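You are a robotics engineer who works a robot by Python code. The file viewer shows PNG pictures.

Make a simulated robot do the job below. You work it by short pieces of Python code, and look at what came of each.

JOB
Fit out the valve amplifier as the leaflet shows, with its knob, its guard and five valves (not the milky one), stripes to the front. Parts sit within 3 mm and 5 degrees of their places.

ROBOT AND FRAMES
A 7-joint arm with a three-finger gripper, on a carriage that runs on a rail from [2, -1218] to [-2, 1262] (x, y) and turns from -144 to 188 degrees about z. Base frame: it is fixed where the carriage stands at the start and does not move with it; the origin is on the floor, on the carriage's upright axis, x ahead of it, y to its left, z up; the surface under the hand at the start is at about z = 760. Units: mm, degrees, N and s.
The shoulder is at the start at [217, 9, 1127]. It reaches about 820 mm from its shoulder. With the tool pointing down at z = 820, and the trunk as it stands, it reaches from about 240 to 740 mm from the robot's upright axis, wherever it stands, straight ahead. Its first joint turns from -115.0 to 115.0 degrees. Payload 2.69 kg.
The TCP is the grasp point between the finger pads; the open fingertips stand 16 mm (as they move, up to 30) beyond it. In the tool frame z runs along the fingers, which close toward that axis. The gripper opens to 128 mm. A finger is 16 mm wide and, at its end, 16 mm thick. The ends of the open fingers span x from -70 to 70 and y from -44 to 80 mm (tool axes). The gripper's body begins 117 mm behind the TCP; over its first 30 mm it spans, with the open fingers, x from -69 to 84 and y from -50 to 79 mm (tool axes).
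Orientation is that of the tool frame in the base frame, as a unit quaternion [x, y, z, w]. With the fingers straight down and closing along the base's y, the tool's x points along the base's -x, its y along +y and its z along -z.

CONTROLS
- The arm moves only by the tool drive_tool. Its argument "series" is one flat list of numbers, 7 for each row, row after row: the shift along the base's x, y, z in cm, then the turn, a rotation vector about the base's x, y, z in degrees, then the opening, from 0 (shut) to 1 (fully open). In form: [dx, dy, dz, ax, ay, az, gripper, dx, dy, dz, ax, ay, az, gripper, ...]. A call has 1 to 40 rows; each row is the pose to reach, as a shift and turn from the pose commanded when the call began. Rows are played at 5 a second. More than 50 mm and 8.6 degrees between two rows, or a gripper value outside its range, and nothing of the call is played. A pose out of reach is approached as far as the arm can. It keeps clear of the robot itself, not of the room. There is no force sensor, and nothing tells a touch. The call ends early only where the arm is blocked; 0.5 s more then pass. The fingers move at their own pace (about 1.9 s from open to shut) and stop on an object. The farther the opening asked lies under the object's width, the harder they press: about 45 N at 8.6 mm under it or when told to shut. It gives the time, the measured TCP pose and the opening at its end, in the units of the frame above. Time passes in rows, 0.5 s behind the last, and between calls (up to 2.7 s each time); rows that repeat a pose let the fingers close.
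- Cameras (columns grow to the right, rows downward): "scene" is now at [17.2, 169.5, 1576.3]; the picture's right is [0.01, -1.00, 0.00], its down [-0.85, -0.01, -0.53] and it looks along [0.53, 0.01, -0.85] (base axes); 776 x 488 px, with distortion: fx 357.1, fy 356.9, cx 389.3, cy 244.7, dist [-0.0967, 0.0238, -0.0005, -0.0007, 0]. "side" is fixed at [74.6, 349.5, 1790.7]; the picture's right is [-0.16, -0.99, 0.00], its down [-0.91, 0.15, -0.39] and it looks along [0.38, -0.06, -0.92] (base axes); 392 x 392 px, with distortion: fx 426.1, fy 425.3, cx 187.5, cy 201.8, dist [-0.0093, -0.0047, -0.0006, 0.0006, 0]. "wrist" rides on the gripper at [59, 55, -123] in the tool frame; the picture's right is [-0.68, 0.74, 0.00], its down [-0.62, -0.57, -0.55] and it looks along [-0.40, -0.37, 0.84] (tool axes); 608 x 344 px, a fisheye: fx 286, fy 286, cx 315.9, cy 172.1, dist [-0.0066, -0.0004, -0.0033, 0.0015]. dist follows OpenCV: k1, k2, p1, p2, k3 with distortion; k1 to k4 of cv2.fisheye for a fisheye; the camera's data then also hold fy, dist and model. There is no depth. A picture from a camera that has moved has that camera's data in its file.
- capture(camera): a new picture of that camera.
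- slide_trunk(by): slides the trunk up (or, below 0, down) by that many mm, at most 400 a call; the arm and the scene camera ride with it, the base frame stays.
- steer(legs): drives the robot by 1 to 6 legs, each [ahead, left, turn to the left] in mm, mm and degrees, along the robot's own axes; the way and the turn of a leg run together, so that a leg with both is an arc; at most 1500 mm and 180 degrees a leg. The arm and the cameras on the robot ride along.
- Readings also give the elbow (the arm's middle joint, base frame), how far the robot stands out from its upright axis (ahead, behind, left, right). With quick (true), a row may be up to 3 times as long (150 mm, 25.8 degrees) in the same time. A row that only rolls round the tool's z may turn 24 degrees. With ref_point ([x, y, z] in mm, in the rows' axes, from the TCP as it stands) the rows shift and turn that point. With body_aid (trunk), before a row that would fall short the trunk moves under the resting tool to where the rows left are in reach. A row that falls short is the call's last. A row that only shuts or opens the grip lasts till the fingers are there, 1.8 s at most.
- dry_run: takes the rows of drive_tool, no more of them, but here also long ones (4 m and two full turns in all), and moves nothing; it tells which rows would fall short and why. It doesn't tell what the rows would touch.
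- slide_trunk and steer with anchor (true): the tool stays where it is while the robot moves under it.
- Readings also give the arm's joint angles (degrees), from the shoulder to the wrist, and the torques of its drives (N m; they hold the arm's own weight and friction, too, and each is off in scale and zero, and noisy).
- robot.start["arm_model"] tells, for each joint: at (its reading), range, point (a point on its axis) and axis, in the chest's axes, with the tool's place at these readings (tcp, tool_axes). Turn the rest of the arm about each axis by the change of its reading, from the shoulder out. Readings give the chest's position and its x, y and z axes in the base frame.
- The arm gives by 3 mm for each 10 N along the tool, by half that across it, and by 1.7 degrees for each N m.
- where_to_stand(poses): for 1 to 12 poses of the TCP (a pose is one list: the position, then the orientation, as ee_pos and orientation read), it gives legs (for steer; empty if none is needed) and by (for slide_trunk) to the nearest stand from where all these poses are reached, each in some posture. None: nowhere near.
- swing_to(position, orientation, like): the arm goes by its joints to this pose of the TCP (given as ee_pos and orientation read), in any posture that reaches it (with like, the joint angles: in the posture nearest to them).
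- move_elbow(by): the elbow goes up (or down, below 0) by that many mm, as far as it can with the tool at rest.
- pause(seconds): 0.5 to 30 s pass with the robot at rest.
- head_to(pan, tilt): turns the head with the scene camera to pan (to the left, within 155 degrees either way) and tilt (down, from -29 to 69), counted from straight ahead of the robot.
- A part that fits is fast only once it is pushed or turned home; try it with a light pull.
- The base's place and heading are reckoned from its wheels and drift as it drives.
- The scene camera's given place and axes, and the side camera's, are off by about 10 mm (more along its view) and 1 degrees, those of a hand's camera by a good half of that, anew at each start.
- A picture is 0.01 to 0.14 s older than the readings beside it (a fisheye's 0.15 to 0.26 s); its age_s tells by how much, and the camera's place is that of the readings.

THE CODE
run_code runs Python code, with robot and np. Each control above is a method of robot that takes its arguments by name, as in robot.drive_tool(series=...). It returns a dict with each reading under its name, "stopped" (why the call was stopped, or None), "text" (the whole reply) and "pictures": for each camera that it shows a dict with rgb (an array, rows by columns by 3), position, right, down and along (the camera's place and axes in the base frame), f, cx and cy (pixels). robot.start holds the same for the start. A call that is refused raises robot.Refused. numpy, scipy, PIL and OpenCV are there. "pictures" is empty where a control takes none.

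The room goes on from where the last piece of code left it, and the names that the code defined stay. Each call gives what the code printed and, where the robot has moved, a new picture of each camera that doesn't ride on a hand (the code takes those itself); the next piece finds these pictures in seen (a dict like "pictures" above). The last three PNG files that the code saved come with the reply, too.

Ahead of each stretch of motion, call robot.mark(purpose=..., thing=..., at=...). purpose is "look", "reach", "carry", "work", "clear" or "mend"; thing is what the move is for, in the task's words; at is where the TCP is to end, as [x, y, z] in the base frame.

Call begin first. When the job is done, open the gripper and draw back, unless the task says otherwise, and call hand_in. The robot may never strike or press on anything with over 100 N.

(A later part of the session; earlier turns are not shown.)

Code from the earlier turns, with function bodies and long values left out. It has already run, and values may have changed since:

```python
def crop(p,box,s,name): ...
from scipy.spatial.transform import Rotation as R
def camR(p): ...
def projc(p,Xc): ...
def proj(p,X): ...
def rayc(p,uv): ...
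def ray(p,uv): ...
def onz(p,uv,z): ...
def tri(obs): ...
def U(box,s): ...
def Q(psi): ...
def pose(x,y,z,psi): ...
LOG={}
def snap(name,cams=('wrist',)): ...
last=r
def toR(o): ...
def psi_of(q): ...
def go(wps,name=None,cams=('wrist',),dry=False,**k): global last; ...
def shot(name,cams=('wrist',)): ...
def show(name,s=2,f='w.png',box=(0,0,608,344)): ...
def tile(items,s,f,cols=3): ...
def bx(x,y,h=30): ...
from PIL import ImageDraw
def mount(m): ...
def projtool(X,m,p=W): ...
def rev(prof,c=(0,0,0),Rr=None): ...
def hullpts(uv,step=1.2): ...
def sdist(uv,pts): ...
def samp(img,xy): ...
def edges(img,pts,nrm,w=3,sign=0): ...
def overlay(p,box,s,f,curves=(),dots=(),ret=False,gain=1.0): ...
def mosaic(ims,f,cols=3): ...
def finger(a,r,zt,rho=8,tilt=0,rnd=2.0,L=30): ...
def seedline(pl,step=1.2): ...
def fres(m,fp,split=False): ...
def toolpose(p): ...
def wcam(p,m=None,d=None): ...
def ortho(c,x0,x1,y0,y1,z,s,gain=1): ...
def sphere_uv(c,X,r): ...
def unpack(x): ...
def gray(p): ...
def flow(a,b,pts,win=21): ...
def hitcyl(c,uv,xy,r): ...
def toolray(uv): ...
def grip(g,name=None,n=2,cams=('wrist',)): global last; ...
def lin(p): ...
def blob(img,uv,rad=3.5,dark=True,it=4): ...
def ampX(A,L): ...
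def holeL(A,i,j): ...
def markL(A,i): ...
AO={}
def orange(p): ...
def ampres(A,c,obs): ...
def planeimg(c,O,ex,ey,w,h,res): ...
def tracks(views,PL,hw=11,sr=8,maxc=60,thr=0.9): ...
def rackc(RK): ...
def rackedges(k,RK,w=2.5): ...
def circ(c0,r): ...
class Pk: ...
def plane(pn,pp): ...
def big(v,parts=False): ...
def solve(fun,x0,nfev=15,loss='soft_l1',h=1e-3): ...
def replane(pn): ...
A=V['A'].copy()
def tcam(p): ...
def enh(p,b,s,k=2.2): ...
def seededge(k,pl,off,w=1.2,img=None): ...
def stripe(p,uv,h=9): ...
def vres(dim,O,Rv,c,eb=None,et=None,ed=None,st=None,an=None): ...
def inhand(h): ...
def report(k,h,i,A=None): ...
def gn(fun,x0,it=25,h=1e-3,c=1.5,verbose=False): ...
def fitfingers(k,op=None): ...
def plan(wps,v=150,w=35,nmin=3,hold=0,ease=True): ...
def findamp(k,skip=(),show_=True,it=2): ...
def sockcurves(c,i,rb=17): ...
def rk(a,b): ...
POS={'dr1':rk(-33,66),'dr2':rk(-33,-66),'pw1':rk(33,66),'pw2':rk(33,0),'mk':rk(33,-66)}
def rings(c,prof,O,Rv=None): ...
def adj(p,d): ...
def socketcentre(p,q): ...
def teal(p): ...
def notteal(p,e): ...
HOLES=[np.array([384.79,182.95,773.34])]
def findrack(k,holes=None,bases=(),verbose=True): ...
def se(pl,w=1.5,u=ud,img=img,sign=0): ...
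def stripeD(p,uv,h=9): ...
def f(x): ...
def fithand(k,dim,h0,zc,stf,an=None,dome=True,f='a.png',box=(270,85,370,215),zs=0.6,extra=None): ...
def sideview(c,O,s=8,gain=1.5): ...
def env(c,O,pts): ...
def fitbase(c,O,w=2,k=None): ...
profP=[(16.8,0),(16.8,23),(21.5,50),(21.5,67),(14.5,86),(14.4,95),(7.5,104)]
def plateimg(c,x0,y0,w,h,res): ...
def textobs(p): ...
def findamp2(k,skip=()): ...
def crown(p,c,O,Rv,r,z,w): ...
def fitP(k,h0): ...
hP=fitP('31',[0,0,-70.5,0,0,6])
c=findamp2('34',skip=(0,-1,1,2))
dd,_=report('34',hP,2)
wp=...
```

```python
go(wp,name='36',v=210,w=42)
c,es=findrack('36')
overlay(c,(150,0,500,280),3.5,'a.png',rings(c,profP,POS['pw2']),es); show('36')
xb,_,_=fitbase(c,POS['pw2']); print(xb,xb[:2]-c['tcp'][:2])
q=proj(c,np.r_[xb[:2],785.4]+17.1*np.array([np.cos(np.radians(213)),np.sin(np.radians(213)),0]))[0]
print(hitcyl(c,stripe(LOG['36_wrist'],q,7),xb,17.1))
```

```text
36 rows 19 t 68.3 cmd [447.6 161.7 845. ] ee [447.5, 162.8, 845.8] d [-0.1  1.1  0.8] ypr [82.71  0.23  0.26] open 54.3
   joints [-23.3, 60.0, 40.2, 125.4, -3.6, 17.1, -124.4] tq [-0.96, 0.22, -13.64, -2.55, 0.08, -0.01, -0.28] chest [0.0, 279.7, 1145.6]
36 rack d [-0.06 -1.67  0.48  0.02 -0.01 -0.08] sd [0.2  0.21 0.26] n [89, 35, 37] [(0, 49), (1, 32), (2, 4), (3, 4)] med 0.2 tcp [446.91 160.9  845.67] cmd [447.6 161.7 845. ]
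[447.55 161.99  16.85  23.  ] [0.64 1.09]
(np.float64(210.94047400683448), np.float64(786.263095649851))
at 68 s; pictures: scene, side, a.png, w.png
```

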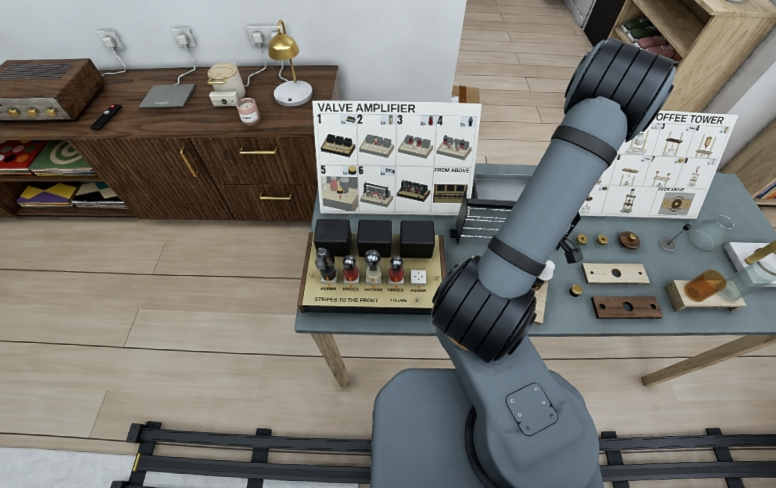

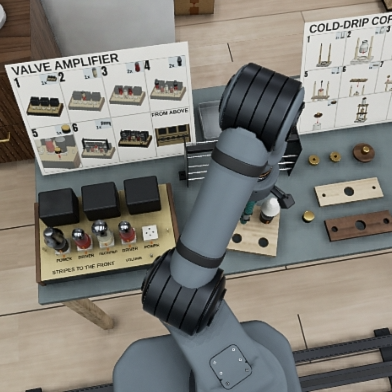

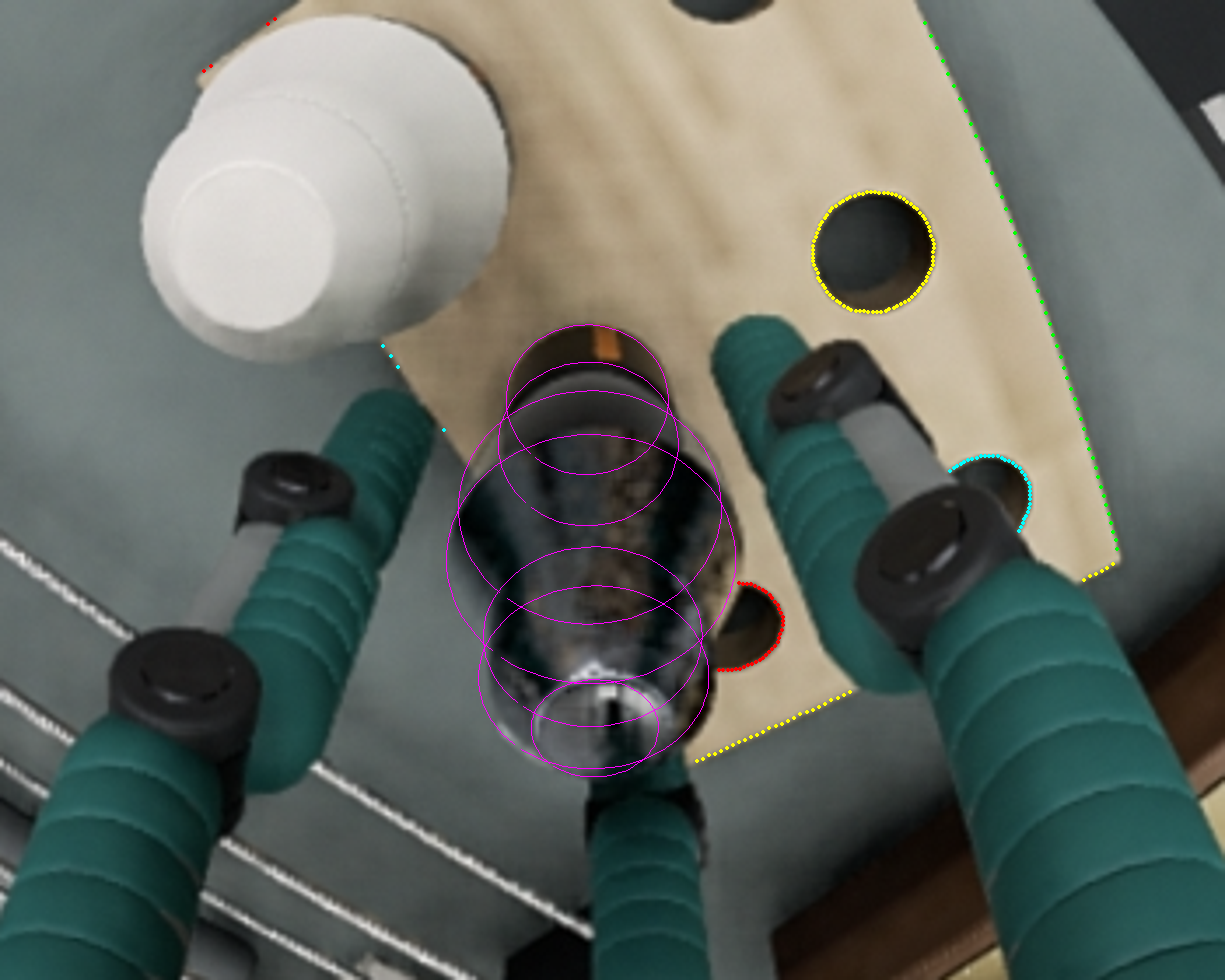

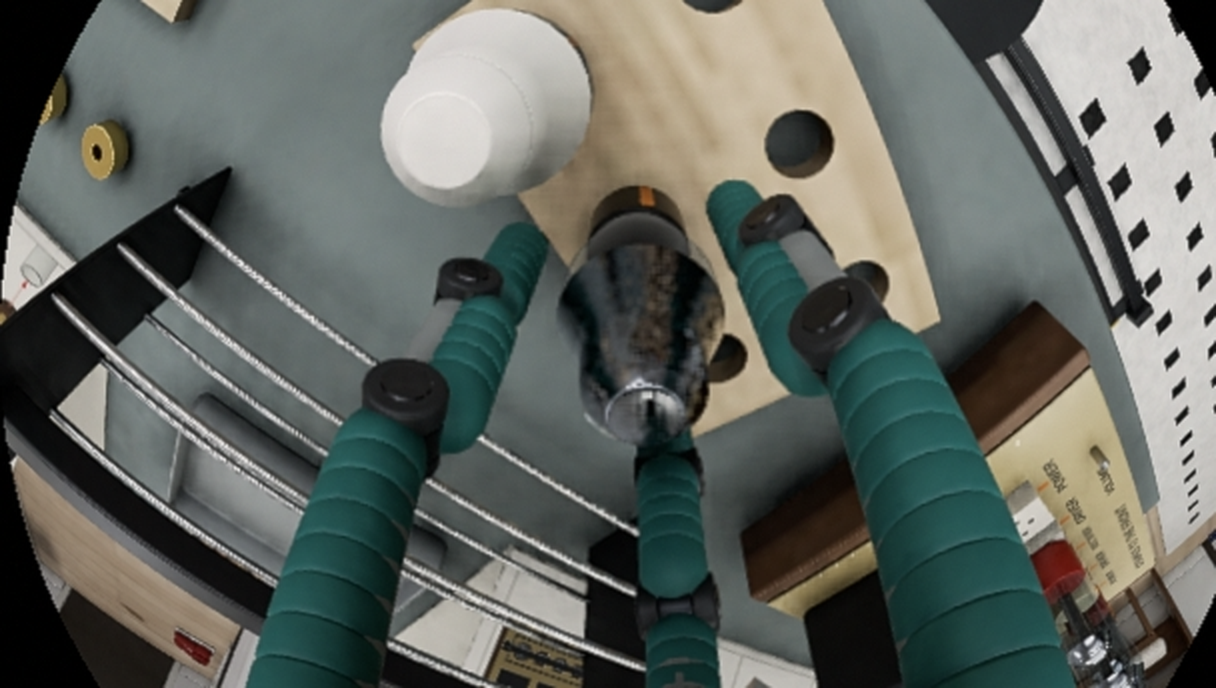

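```python
go([((447.9,162.4,845),83,36)],name='37',nmin=3)
c,es=findrack('37'); xb2,_,_=fitbase(c,POS['pw2']); sa_=hitcyl(c,stripe(LOG['37_wrist'],q,7),xb2,17.1); yw=psi_of(R.from_matrix(c['Rt']))[0]; print(xb2, xb2[:2]-c['tcp'][:2], sa_, yw)
zin=c['tcp'][2]-773.34; pin=yw-(sa_[0]-180.1); print(zin,pin)
if abs(last['opening']-42.3)<1.5 and abs(pin-52)<3:
    robot.mark(purpose='carry',thing='power valve',at=[416,393.5,914])
    hz=825.5+17+zin
    wp=[((447.9,162.4,880),83,36,80),((445,190,932),79,36),((424,340,955),58,36),((416.5,390,940),pin+.3,36,120),((416.1,393.6,hz),pin,36,80)]
    go(wp,name='38',v=180)
    c=findamp2('38',skip=(0,-1,1,2,-2))
    overlay(c,(150,0,550,260),3.5,'a.png',sockcurves(c,-2)[:1],[np.array([o[3] for o in AO['38']])])
    hP2=fitP('38',[0,0,-zin,0,0,30-pin]); report('38',hP2,-2)
```

```text
37 rows 4 t 70.1 cmd [447.9 162.4 845. ] ee [448.0, 163.3, 846.0] d [0.1 0.9 1. ] ypr [82.71  0.23  0.26] open 42.6
   joints [-23.3, 59.8, 40.1, 125.5, -3.6, 17.1, -124.2] tq [-0.06, 0.15, -13.83, -2.37, 0.06, 0.07, -0.38] chest [0.0, 279.7, 1145.6]
37 rack d [ 0.07 -1.34 -1.56  0.03 -0.05 -0.01] sd [0.2  0.21 0.32] n [90, 74] [(0, 49), (1, 32), (2, 6)] med 0.21 tcp [447.69 162.33 844.44] cmd [447.9 162.4 845. ]
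[448.14 162.32  16.48  23.  ] [ 0.45 -0.01] (np.float64(210.77066923195412), np.float64(786.1817164021498)) 82.8082953528612
71.09944283282334 52.13762612090707
38 rows 14 t 73.3 cmd [416.1 393.6 913.6] ee [415.4, 394.1, 915.0] d [-0.7  0.5  1.4] ypr [52.21  0.   -0.  ] open 42.6
   joints [-54.8, 57.8, 23.0, 134.9, -6.5, 25.6, -61.7] tq [-1.27, -0.27, -10.75, -3.83, -0.02, 0.01, -0.25] chest [0.1, 279.6, 1145.7]
38 n 5 holes 0 d [-0.25  0.25 -0.09  0.01  0.01  0.03] rms 0.35
   text n 21 d [-0.24  0.15 -0.38  0.06 -0.   -0.02] sd [0.25 0.13 0.34 0.09 0.13 0.04] med 0.16
crown pts 38
inhand [  0.48  -0.71 -70.49  -0.53  -0.17 -21.34] sd [0.13 0.08 0.44 0.09 0.14 0.4 ] stripe [322.18  97.48] n 75
base-socket [-0.71  0.59 18.04] tips(12) [-0.65  0.51  6.04] rot [-0.38 -0.26  0.87] tcp [415.04 394.49 914.06] tcp-cmd [-1.06  0.89  0.46]
at 73 s; pictures: scene, side, a.png, b.png
```

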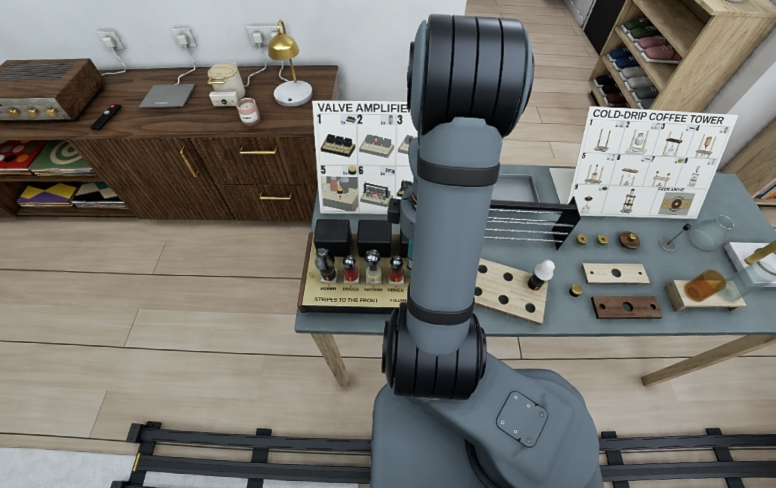

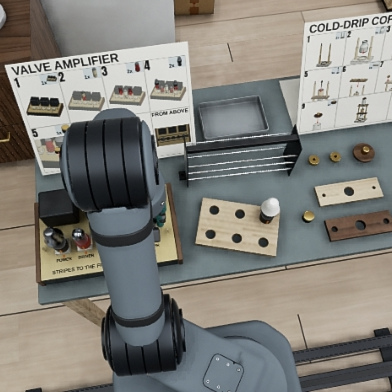

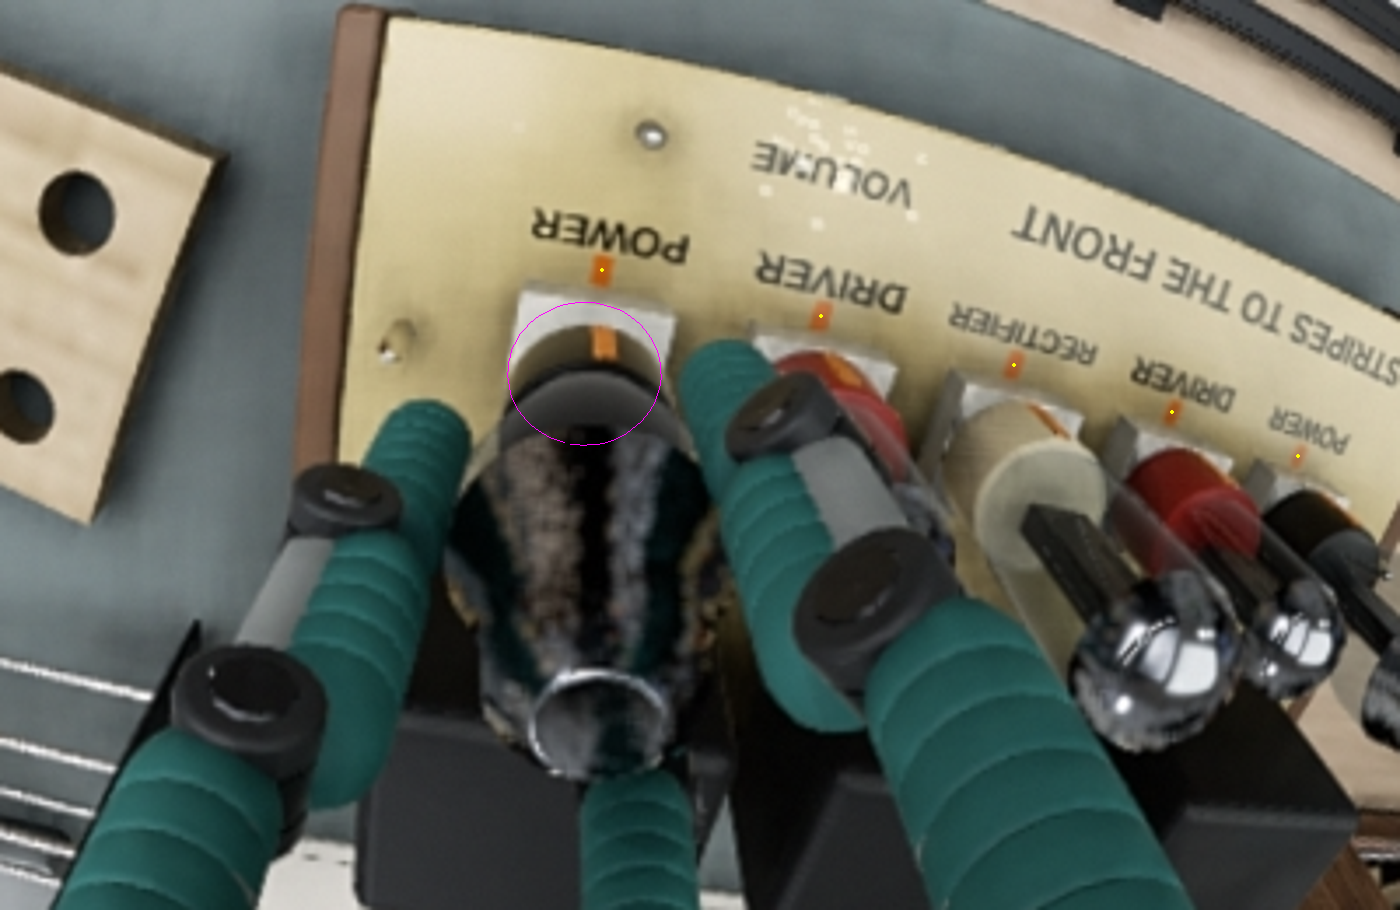

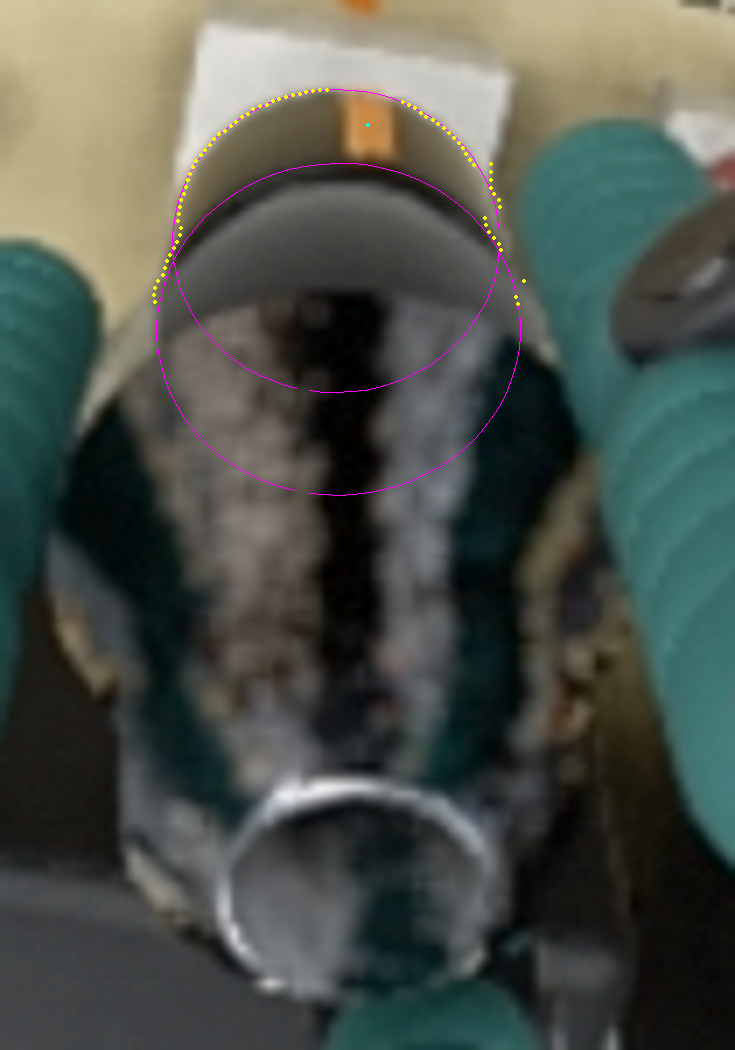

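```python
robot.mark(purpose='work',thing='power valve',at=[416.8,393,896])
go([((416.8,393.05,910.3),51.3,36,14),((416.8,393.05,899.7),51.3,36)],name='39',v=22)
c=findamp2('39',skip=(0,-1,1,2,-2)); report('39',hP2,-2); print(stripe(LOG['39_wrist'],(322.2,97.5),7))
```

```text
39 rows 6 t 74.5 cmd [416.8  393.05 899.7 ] ee [415.5, 393.8, 903.0] d [-1.3   0.75  3.3 ] ypr [51.34  0.26  0.  ] open 42.6
   joints [-54.9, 57.9, 25.5, 134.6, -5.9, 23.3, -60.3] tq [0.03, 0.22, -9.94, -3.39, 0.01, -0.37, -0.36] chest [-1.0, 279.8, 1146.9]
39 n 5 holes 0 d [ 0.28 -0.03  0.33  0.03 -0.01  0.03] rms 0.33
   text n 22 d [ 0.24 -0.12  0.21  0.05 -0.   -0.04] sd [0.22 0.11 0.32 0.08 0.13 0.03] med 0.18
base-socket [0.23 0.21 6.91] tips(12) [ 0.25  0.15 -5.09] rot [-0.3  -0.07  0.  ] tcp [416.21 394.03 902.94] tcp-cmd [-0.59  0.98  3.24]
[322.21  97.41]
at 75 s; pictures: scene, side
```

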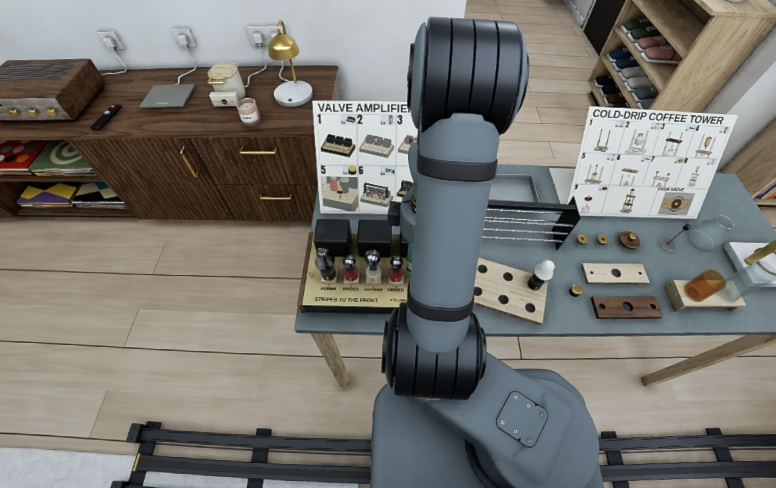

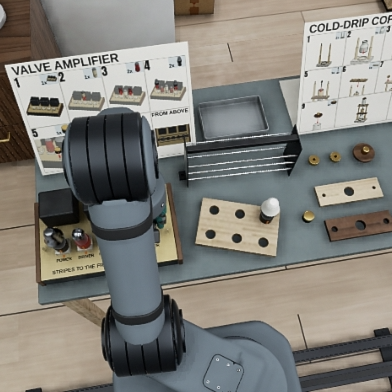

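```python
go([((416.7,393.0,886),51.3,36)],name='40',v=22)
c=findamp2('40',skip=(0,-1,1,2,-2)); dd,_=report('40',hP2,-2); print(stripe(LOG['40_wrist'],(322.2,97.5),7))
if dd[2]<1.2:
    go([((416.7,393.0,c['tcp'][2]+1.3),51.3,36)],name='41',v=30)
    c=findamp2('41',skip=(0,-1,1,2,-2)); dd,_=report('41',hP2,-2)
overlay(c,(230,30,420,200),6,'a.png',sockcurves(c,-2)[:1])
```

```text
40 rows 6 t 76.0 cmd [416.7 393.  886. ] ee [415.8, 394.6, 898.6] d [-0.9  1.6 12.6] ypr [51.44 -0.41  0.2 ] open 42.6
   joints [-54.9, 58.2, 26.9, 134.9, -4.8, 21.0, -60.4] tq [1.53, 0.92, -2.85, -0.16, -0.23, -0.42, -0.35] chest [-2.9, 279.4, 1147.0]
40 n 5 holes 0 d [ 0.11 -0.99 -0.32 -0.04 -0.01  0.03] rms 0.27
   text n 22 d [ 0.05 -1.14 -0.52  0.01 -0.   -0.03] sd [0.21 0.1  0.31 0.08 0.13 0.03] med 0.22
base-socket [0.53 0.07 0.86] tips(12) [  0.65   0.02 -11.14] rot [-0.23 -0.57  0.02] tcp [415.88 393.79 896.87] tcp-cmd [-0.82  0.79 10.87]
[322.37  96.99]
41 rows 5 t 77.2 cmd [416.7  393.   898.17] ee [416.3, 394.7, 898.7] d [-0.4   1.7   0.53] ypr [51.44  0.1   0.21] open 42.6
   joints [-54.7, 58.0, 26.5, 135.0, -5.1, 21.5, -60.4] tq [-0.37, 0.24, -13.92, -4.29, -0.08, -0.11, -0.38] chest [0.2, 280.0, 1147.0]
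41 n 5 holes 0 d [-0.07 -0.62 -0.28 -0.01  0.    0.01] rms 0.34
   text n 22 d [-0.12 -0.81 -0.52  0.05 -0.01 -0.04] sd [0.21 0.1  0.31 0.08 0.13 0.03] med 0.16
base-socket [0.61 0.06 0.94] tips(12) [  0.63   0.02 -11.06] rot [-0.2  -0.13  0.02] tcp [416.51 393.75 896.96] tcp-cmd [-0.19  0.75 -1.22]
at 77 s; pictures: scene, side, a.png
```

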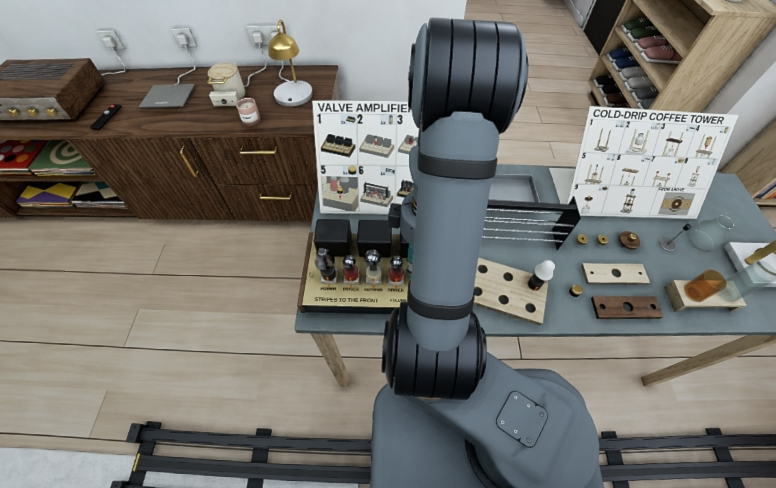

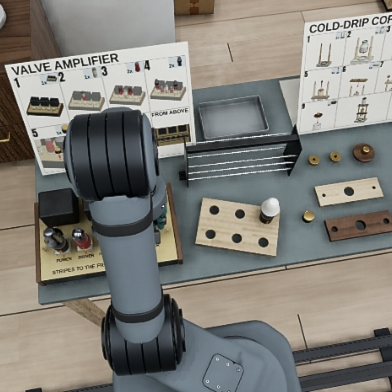

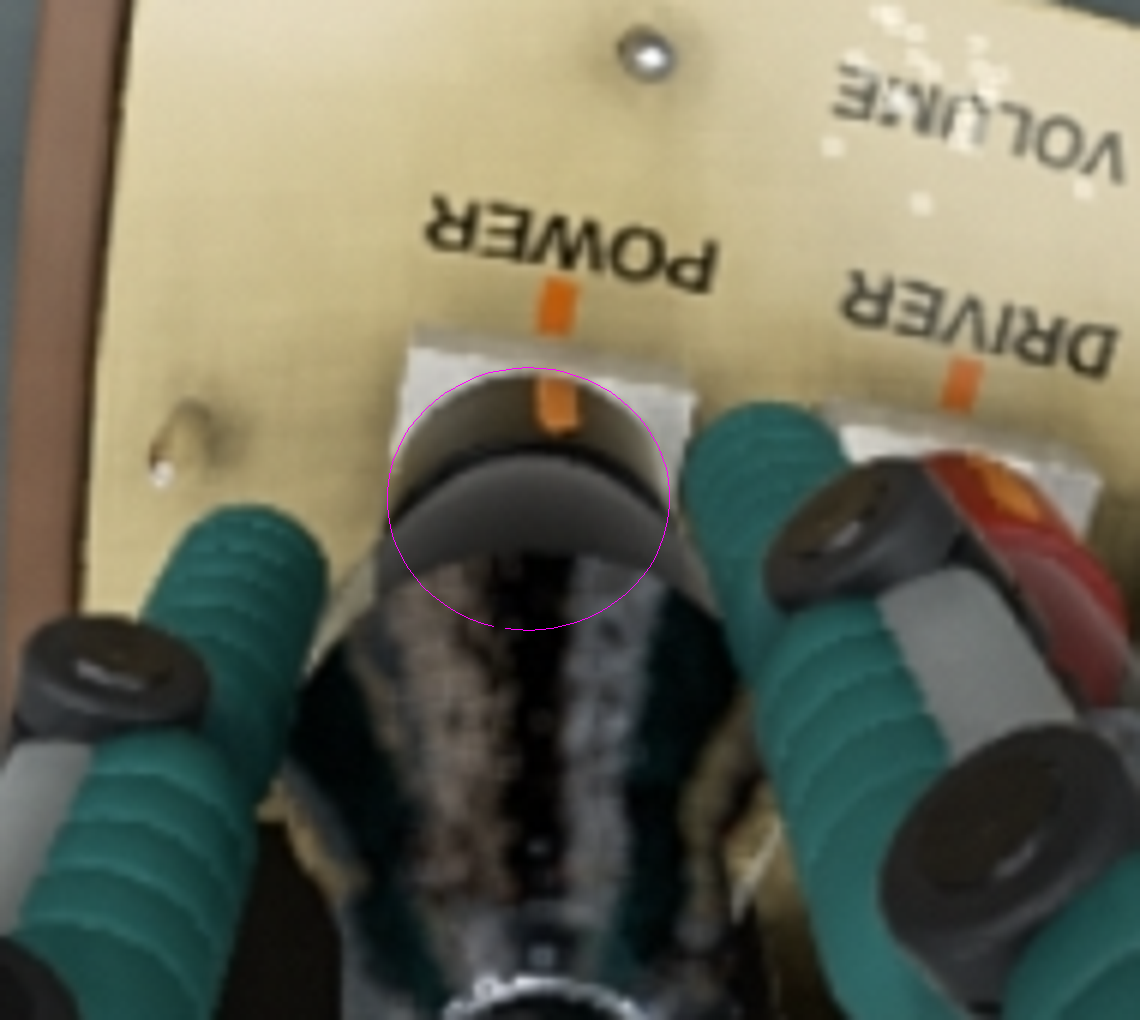

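```python
def around(k,Xw,h,s,gain=1.0,curves=None):
    c=wcam(LOG[k+'_wrist']); q=proj(c,Xw)[0]; b=bx(q[0],q[1],h); im=overlay(c,b,s,None,curves(c) if curves else (),ret=True,gain=gain); ImageDraw.Draw(im).text((2,2),k,fill=(255,0,0)); return im,b
KN=np.array([412,-12,760.]); 
mosaic([around(k,KN+[0,0,8],22,9,1.3)[0] for k in ('1','3','4','5','22','23','6','14')],'a.png',4)
SH=np.array([366,393.6,813.2])
mosaic([around(k,SH+[0,0,6],14,12)[0] for k in ('6','7','8','13','17','20','24','27','31','36','38','41')],'b.png',4)
mosaic([around(k,np.array([416.3,497.6+sg*141,822]),16,10)[0] for k,sg in (('7',-1),('8',-1),('13',-1),('17',-1),('20',-1),('38',-1),('41',-1),('21',-1),('6',1),('7',1),('13',1),('24',1),('27',1),('28',1),('31',1),('34',1))],'c.png',4)
```

```text
at 77 s; pictures: a.png, b.png, c.png
```

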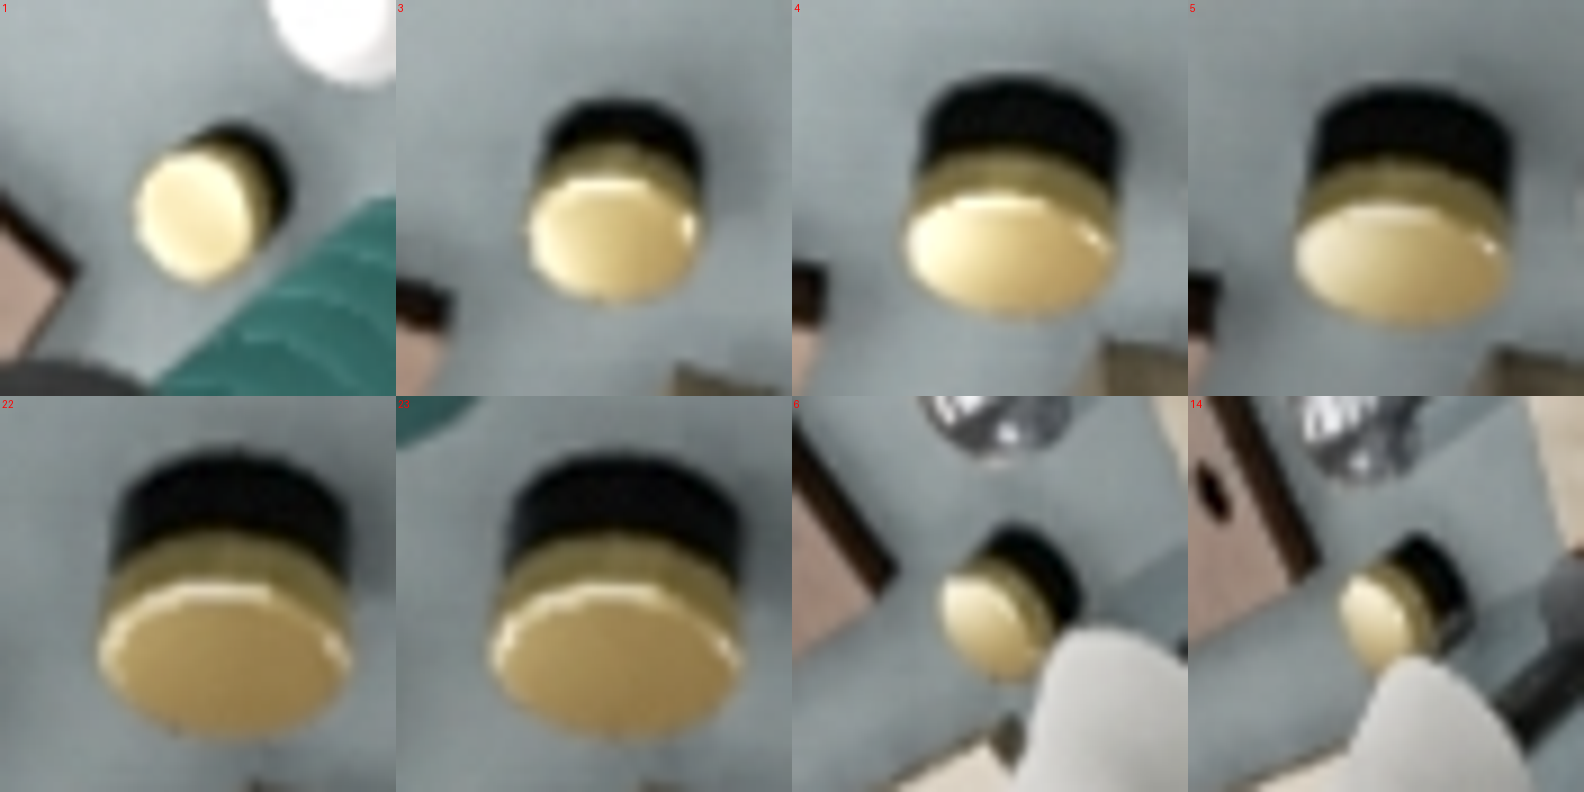

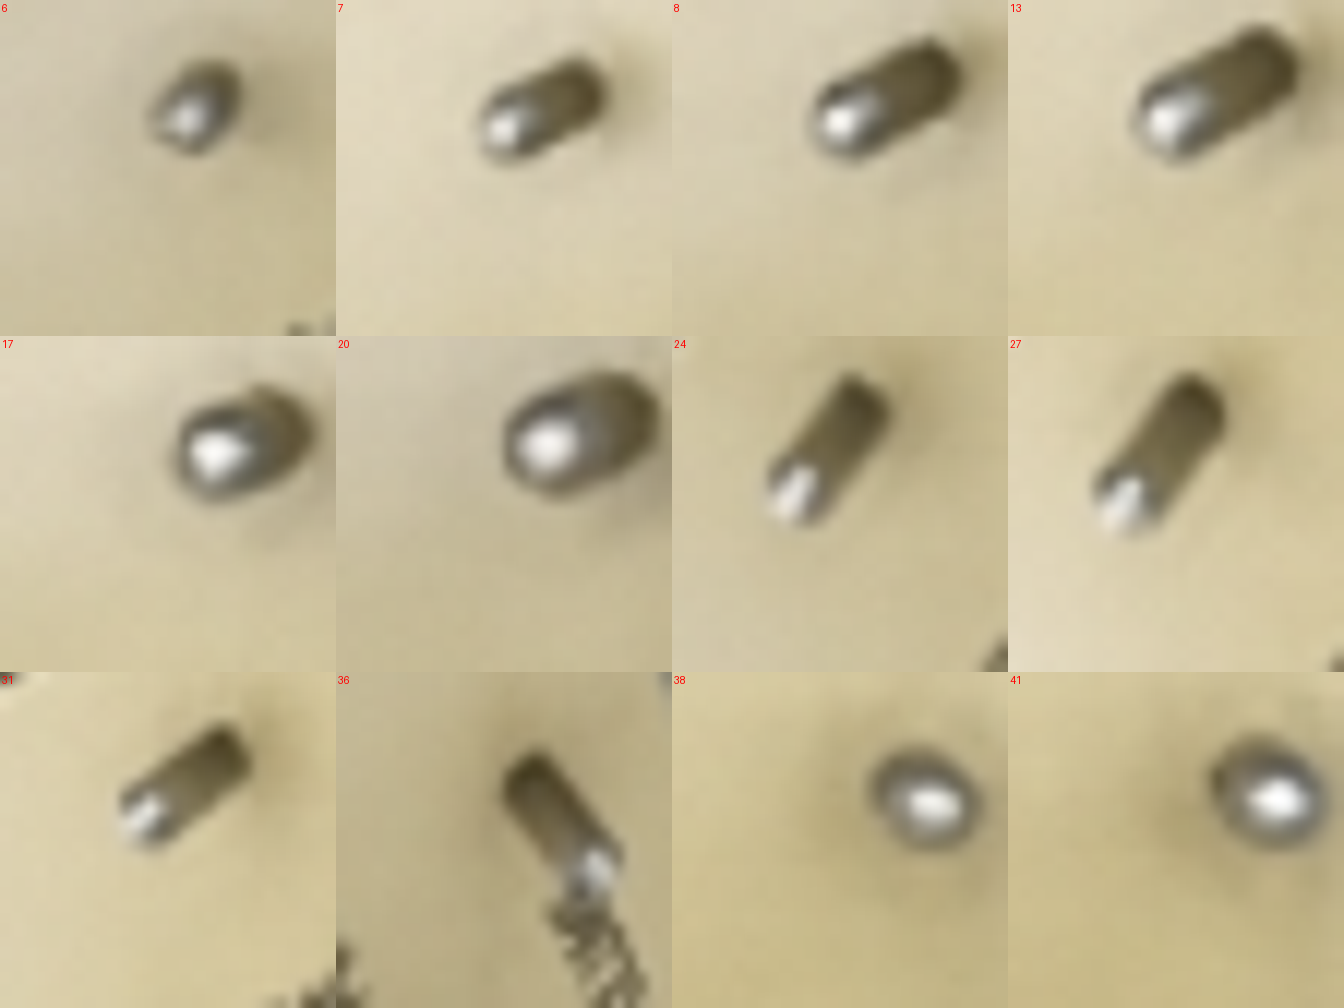

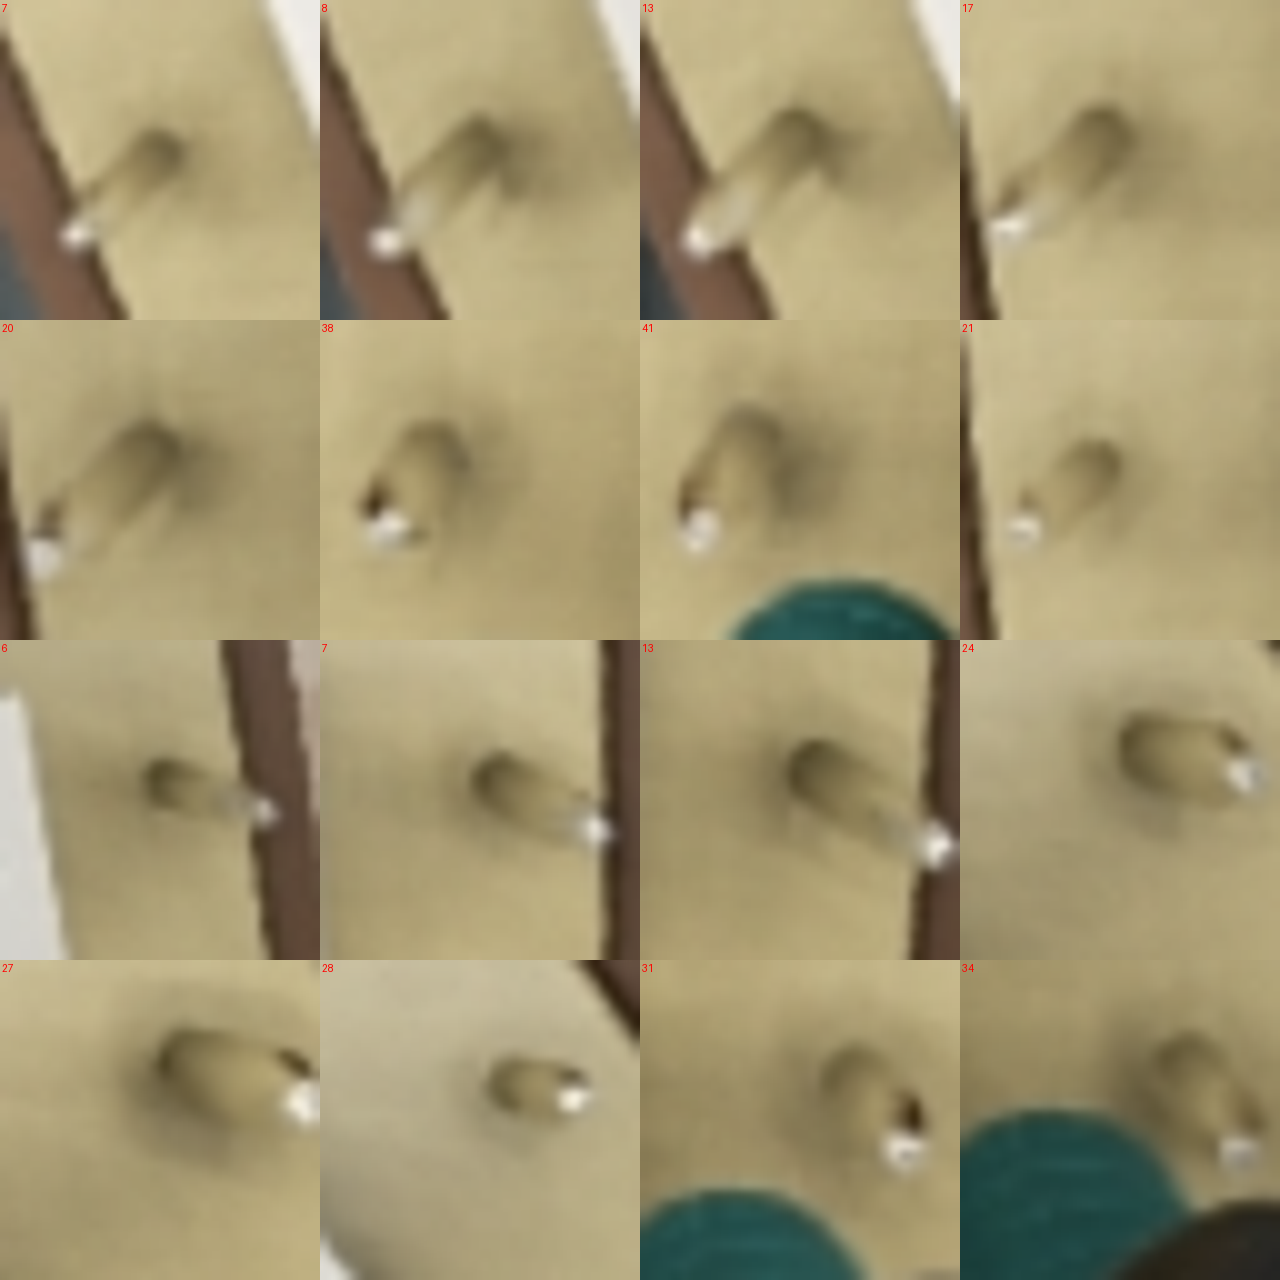

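```python
def multifit(ks,model,x0,ws=(3,1.5,1.2),prior=None,sign=0,stmin=15,filt=None):
    x=np.array(x0,float); cs={k:wcam(LOG[k+'_wrist']) for k in ks}
    for w in ws:
        E={}
        for k,c in cs.items():
            pts,n=hullpts(proj(c,model(x)),0.8); e,st=edges(c['rgb'].astype(float),pts,n,w,sign); ok=(st>stmin)&notteal(c,e)
            if filt: ok&=filt(k,c,e,n)
            E[k]=e[ok]
        x,sd,r=gn(lambda x:np.concatenate([sdist(proj(cs[k],model(x)),E[k])/0.6 for k in ks]+([prior(x)] if prior else [])),x)
    return x,sd,E
zp=A[2]+A[10]
shaftm=lambda x:rev([(x[2],0),(x[2],x[3]-x[4]),(x[5],x[3])],(x[0],x[1],zp))
X0=tri([(wcam(LOG['41_wrist']),U(around('41',SH+[0,0,6],14,12)[1],12)(1270-1008,795-672)),(wcam(LOG['13_wrist']),U(around('13',SH+[0,0,6],14,12)[1],12)(1170-1008,118))]); print(X0)
ks=('8','13','17','20','24','27','31','38','41')
xs,sd,E=multifit(ks,shaftm,[X0[0][0],X0[0][1],3,16,2,1.8],sign=1,prior=lambda x:[(x[4]-2)/1,(x[5]-1.8)/.6]); print('shaft',xs,sd)
ims=[around(k,np.r_[xs[:2],zp+7],12,12,curves=lambda c:[hullpts(proj(c,shaftm(xs)),.5)[0]])[0] for k in ks[:8]]
findrack('5'); 
knobm=lambda x:rev([(x[3],0),(x[3],x[4]-1),(x[3]-1,x[4])],x[:3])
ks=('1','3','5','22','23')
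xk,sd,E=multifit(ks,knobm,[410,-13,760,13,20],ws=(4,2,1.5),prior=lambda x:[(x[2]-759.5)/1.5]); print('knob',xk,sd)
ims+=[around(k,xk[:3]+[0,0,9],18,8,curves=lambda c:[hullpts(proj(c,knobm(xk)),.5)[0]])[0] for k in ks]
mosaic(ims,'a.png',5)
tipR=[('7',(78,236)),('8',(388-320,241)),('13',(701-640,240)),('17',(1010-960,227)),('20',(44,557-320)),('38',(388-320,528-320)),('41',(700-640,531-320)),('21',(1024-960,529-320))]
tipL=[('6',(261,811-640)),('7',(594-320,829-640)),('13',(936-640,845-640)),('24',(1243-960,776-640)),('27',(304,1104-960)),('28',(573-320,1099-960)),('31',(904-640,1150-960)),('34',(1239-960,1152-960))]
PEG={}
for sg,tl in ((-1,tipR),(1,tipL)):
    PEG[sg],e=tri([(wcam(LOG[k+'_wrist']),U(around(k,np.array([416.3,497.6+sg*141,822]),16,10)[1],10)(*q)) for k,q in tl]); print(sg,PEG[sg],e)
print(zp)
```

```text
(array([361.23, 397.24, 825.39]), [array([-0. ,  0.3]), array([-0.1, -0.2])])
shaft [361.54 397.57   2.84  14.49   2.12   2.03] [0.03 0.05 0.03 0.75 0.72 0.37]
5 rack d [ 0.13 -0.29 -0.98  0.02 -0.02 -0.05] sd [0.39 0.33 0.33] n [] [(1, 13), (2, 14), (3, 24)] med 0.07 tcp [385.91 183.11 841.23] cmd [384.8 183.2 842. ]
knob [413.25  -9.98 757.78  13.03  20.13] [0.09 0.23 0.25 0.05 0.17]
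-1 [416.71 350.3  832.09] [array([ 0.1, -0.1]), array([-0.1,  0. ]), array([-0.2,  0.1]), array([0.1, 0.1]), array([-0., -0.]), array([-0.2, -0.1]), array([ 0.1, -0.3]), array([0.2, 0.2])]
1 [416.05 644.6  832.26] [array([0. , 0.1]), array([-0.1,  0.3]), array([0.1, 0.3]), array([ 0.1, -0.2]), array([-0.1, -0.2]), array([-0. , -0.1]), array([-0.1, -0.1]), array([-0.1, -0.2])]
813.2167956374822
at 77 s; pictures: a.png
```

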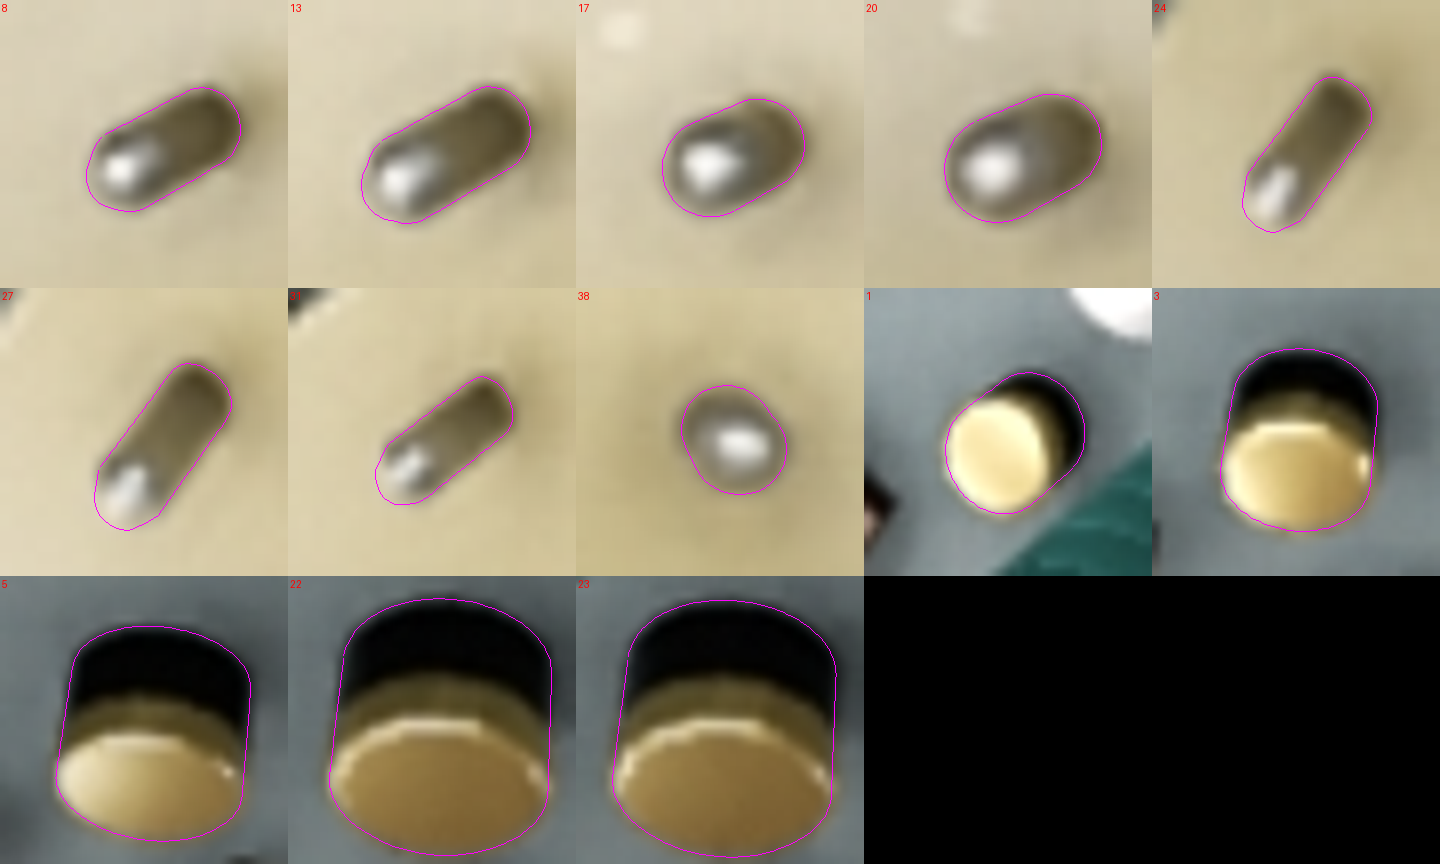

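```python
HOLES.append(np.array([447.4,161.8,773.34]))
robot.mark(purpose='clear',thing='power valve',at=[416.7,393,975])
go([((416.7,393.0,897),51.3,53),((416.7,393.0,973),51.3,53)],name='42',v=140)
robot.mark(purpose='reach',thing='knob',at=[413,-10,793])
wp=[((416,320,980),51.3,50),((413.5,40,940),51.3,42),((413.3,-9,890),51.3,40,140),((413.3,-9.7,794),51.3,40,110)]
go(wp,dry=True)
go(wp,name='43',v=220)
c=wcam(LOG['43_wrist']); print(c['tcp'])
overlay(c,(230,60,420,220),6,'a.png',[hullpts(proj(c,knobm(xk)),.5)[0]]); show('43'); show('42',2,'b.png')
```

```text
42 rows 6 t 78.8 cmd [416.7 393.  973. ] ee [417.0, 393.5, 975.2] d [0.3 0.5 2.2] ypr [51.44  0.05  0.1 ] open 52.4
   joints [-51.5, 53.5, 11.7, 131.6, -11.1, 42.7, -64.5] tq [-0.06, 0.02, -9.23, -4.67, 0.0, 0.16, -0.31] chest [-0.0, 279.8, 1147.2]
21 every row is in reach
43 rows 18 t 82.7 cmd [413.3  -9.7 794. ] ee [414.3, -9.1, 794.4] d [1.  0.6 0.4] ypr [51.08  0.15  0.05] open 40.3
   joints [-6.3, 63.4, 55.2, 105.8, -5.9, 22.2, -113.5] tq [-0.96, -0.09, -16.1, -3.0, 0.02, 0.01, -0.26] chest [-0.3, 280.4, 1149.1]
[413.56  -8.41 793.43]
at 83 s; pictures: scene, side, a.png, w.png, b.png
```

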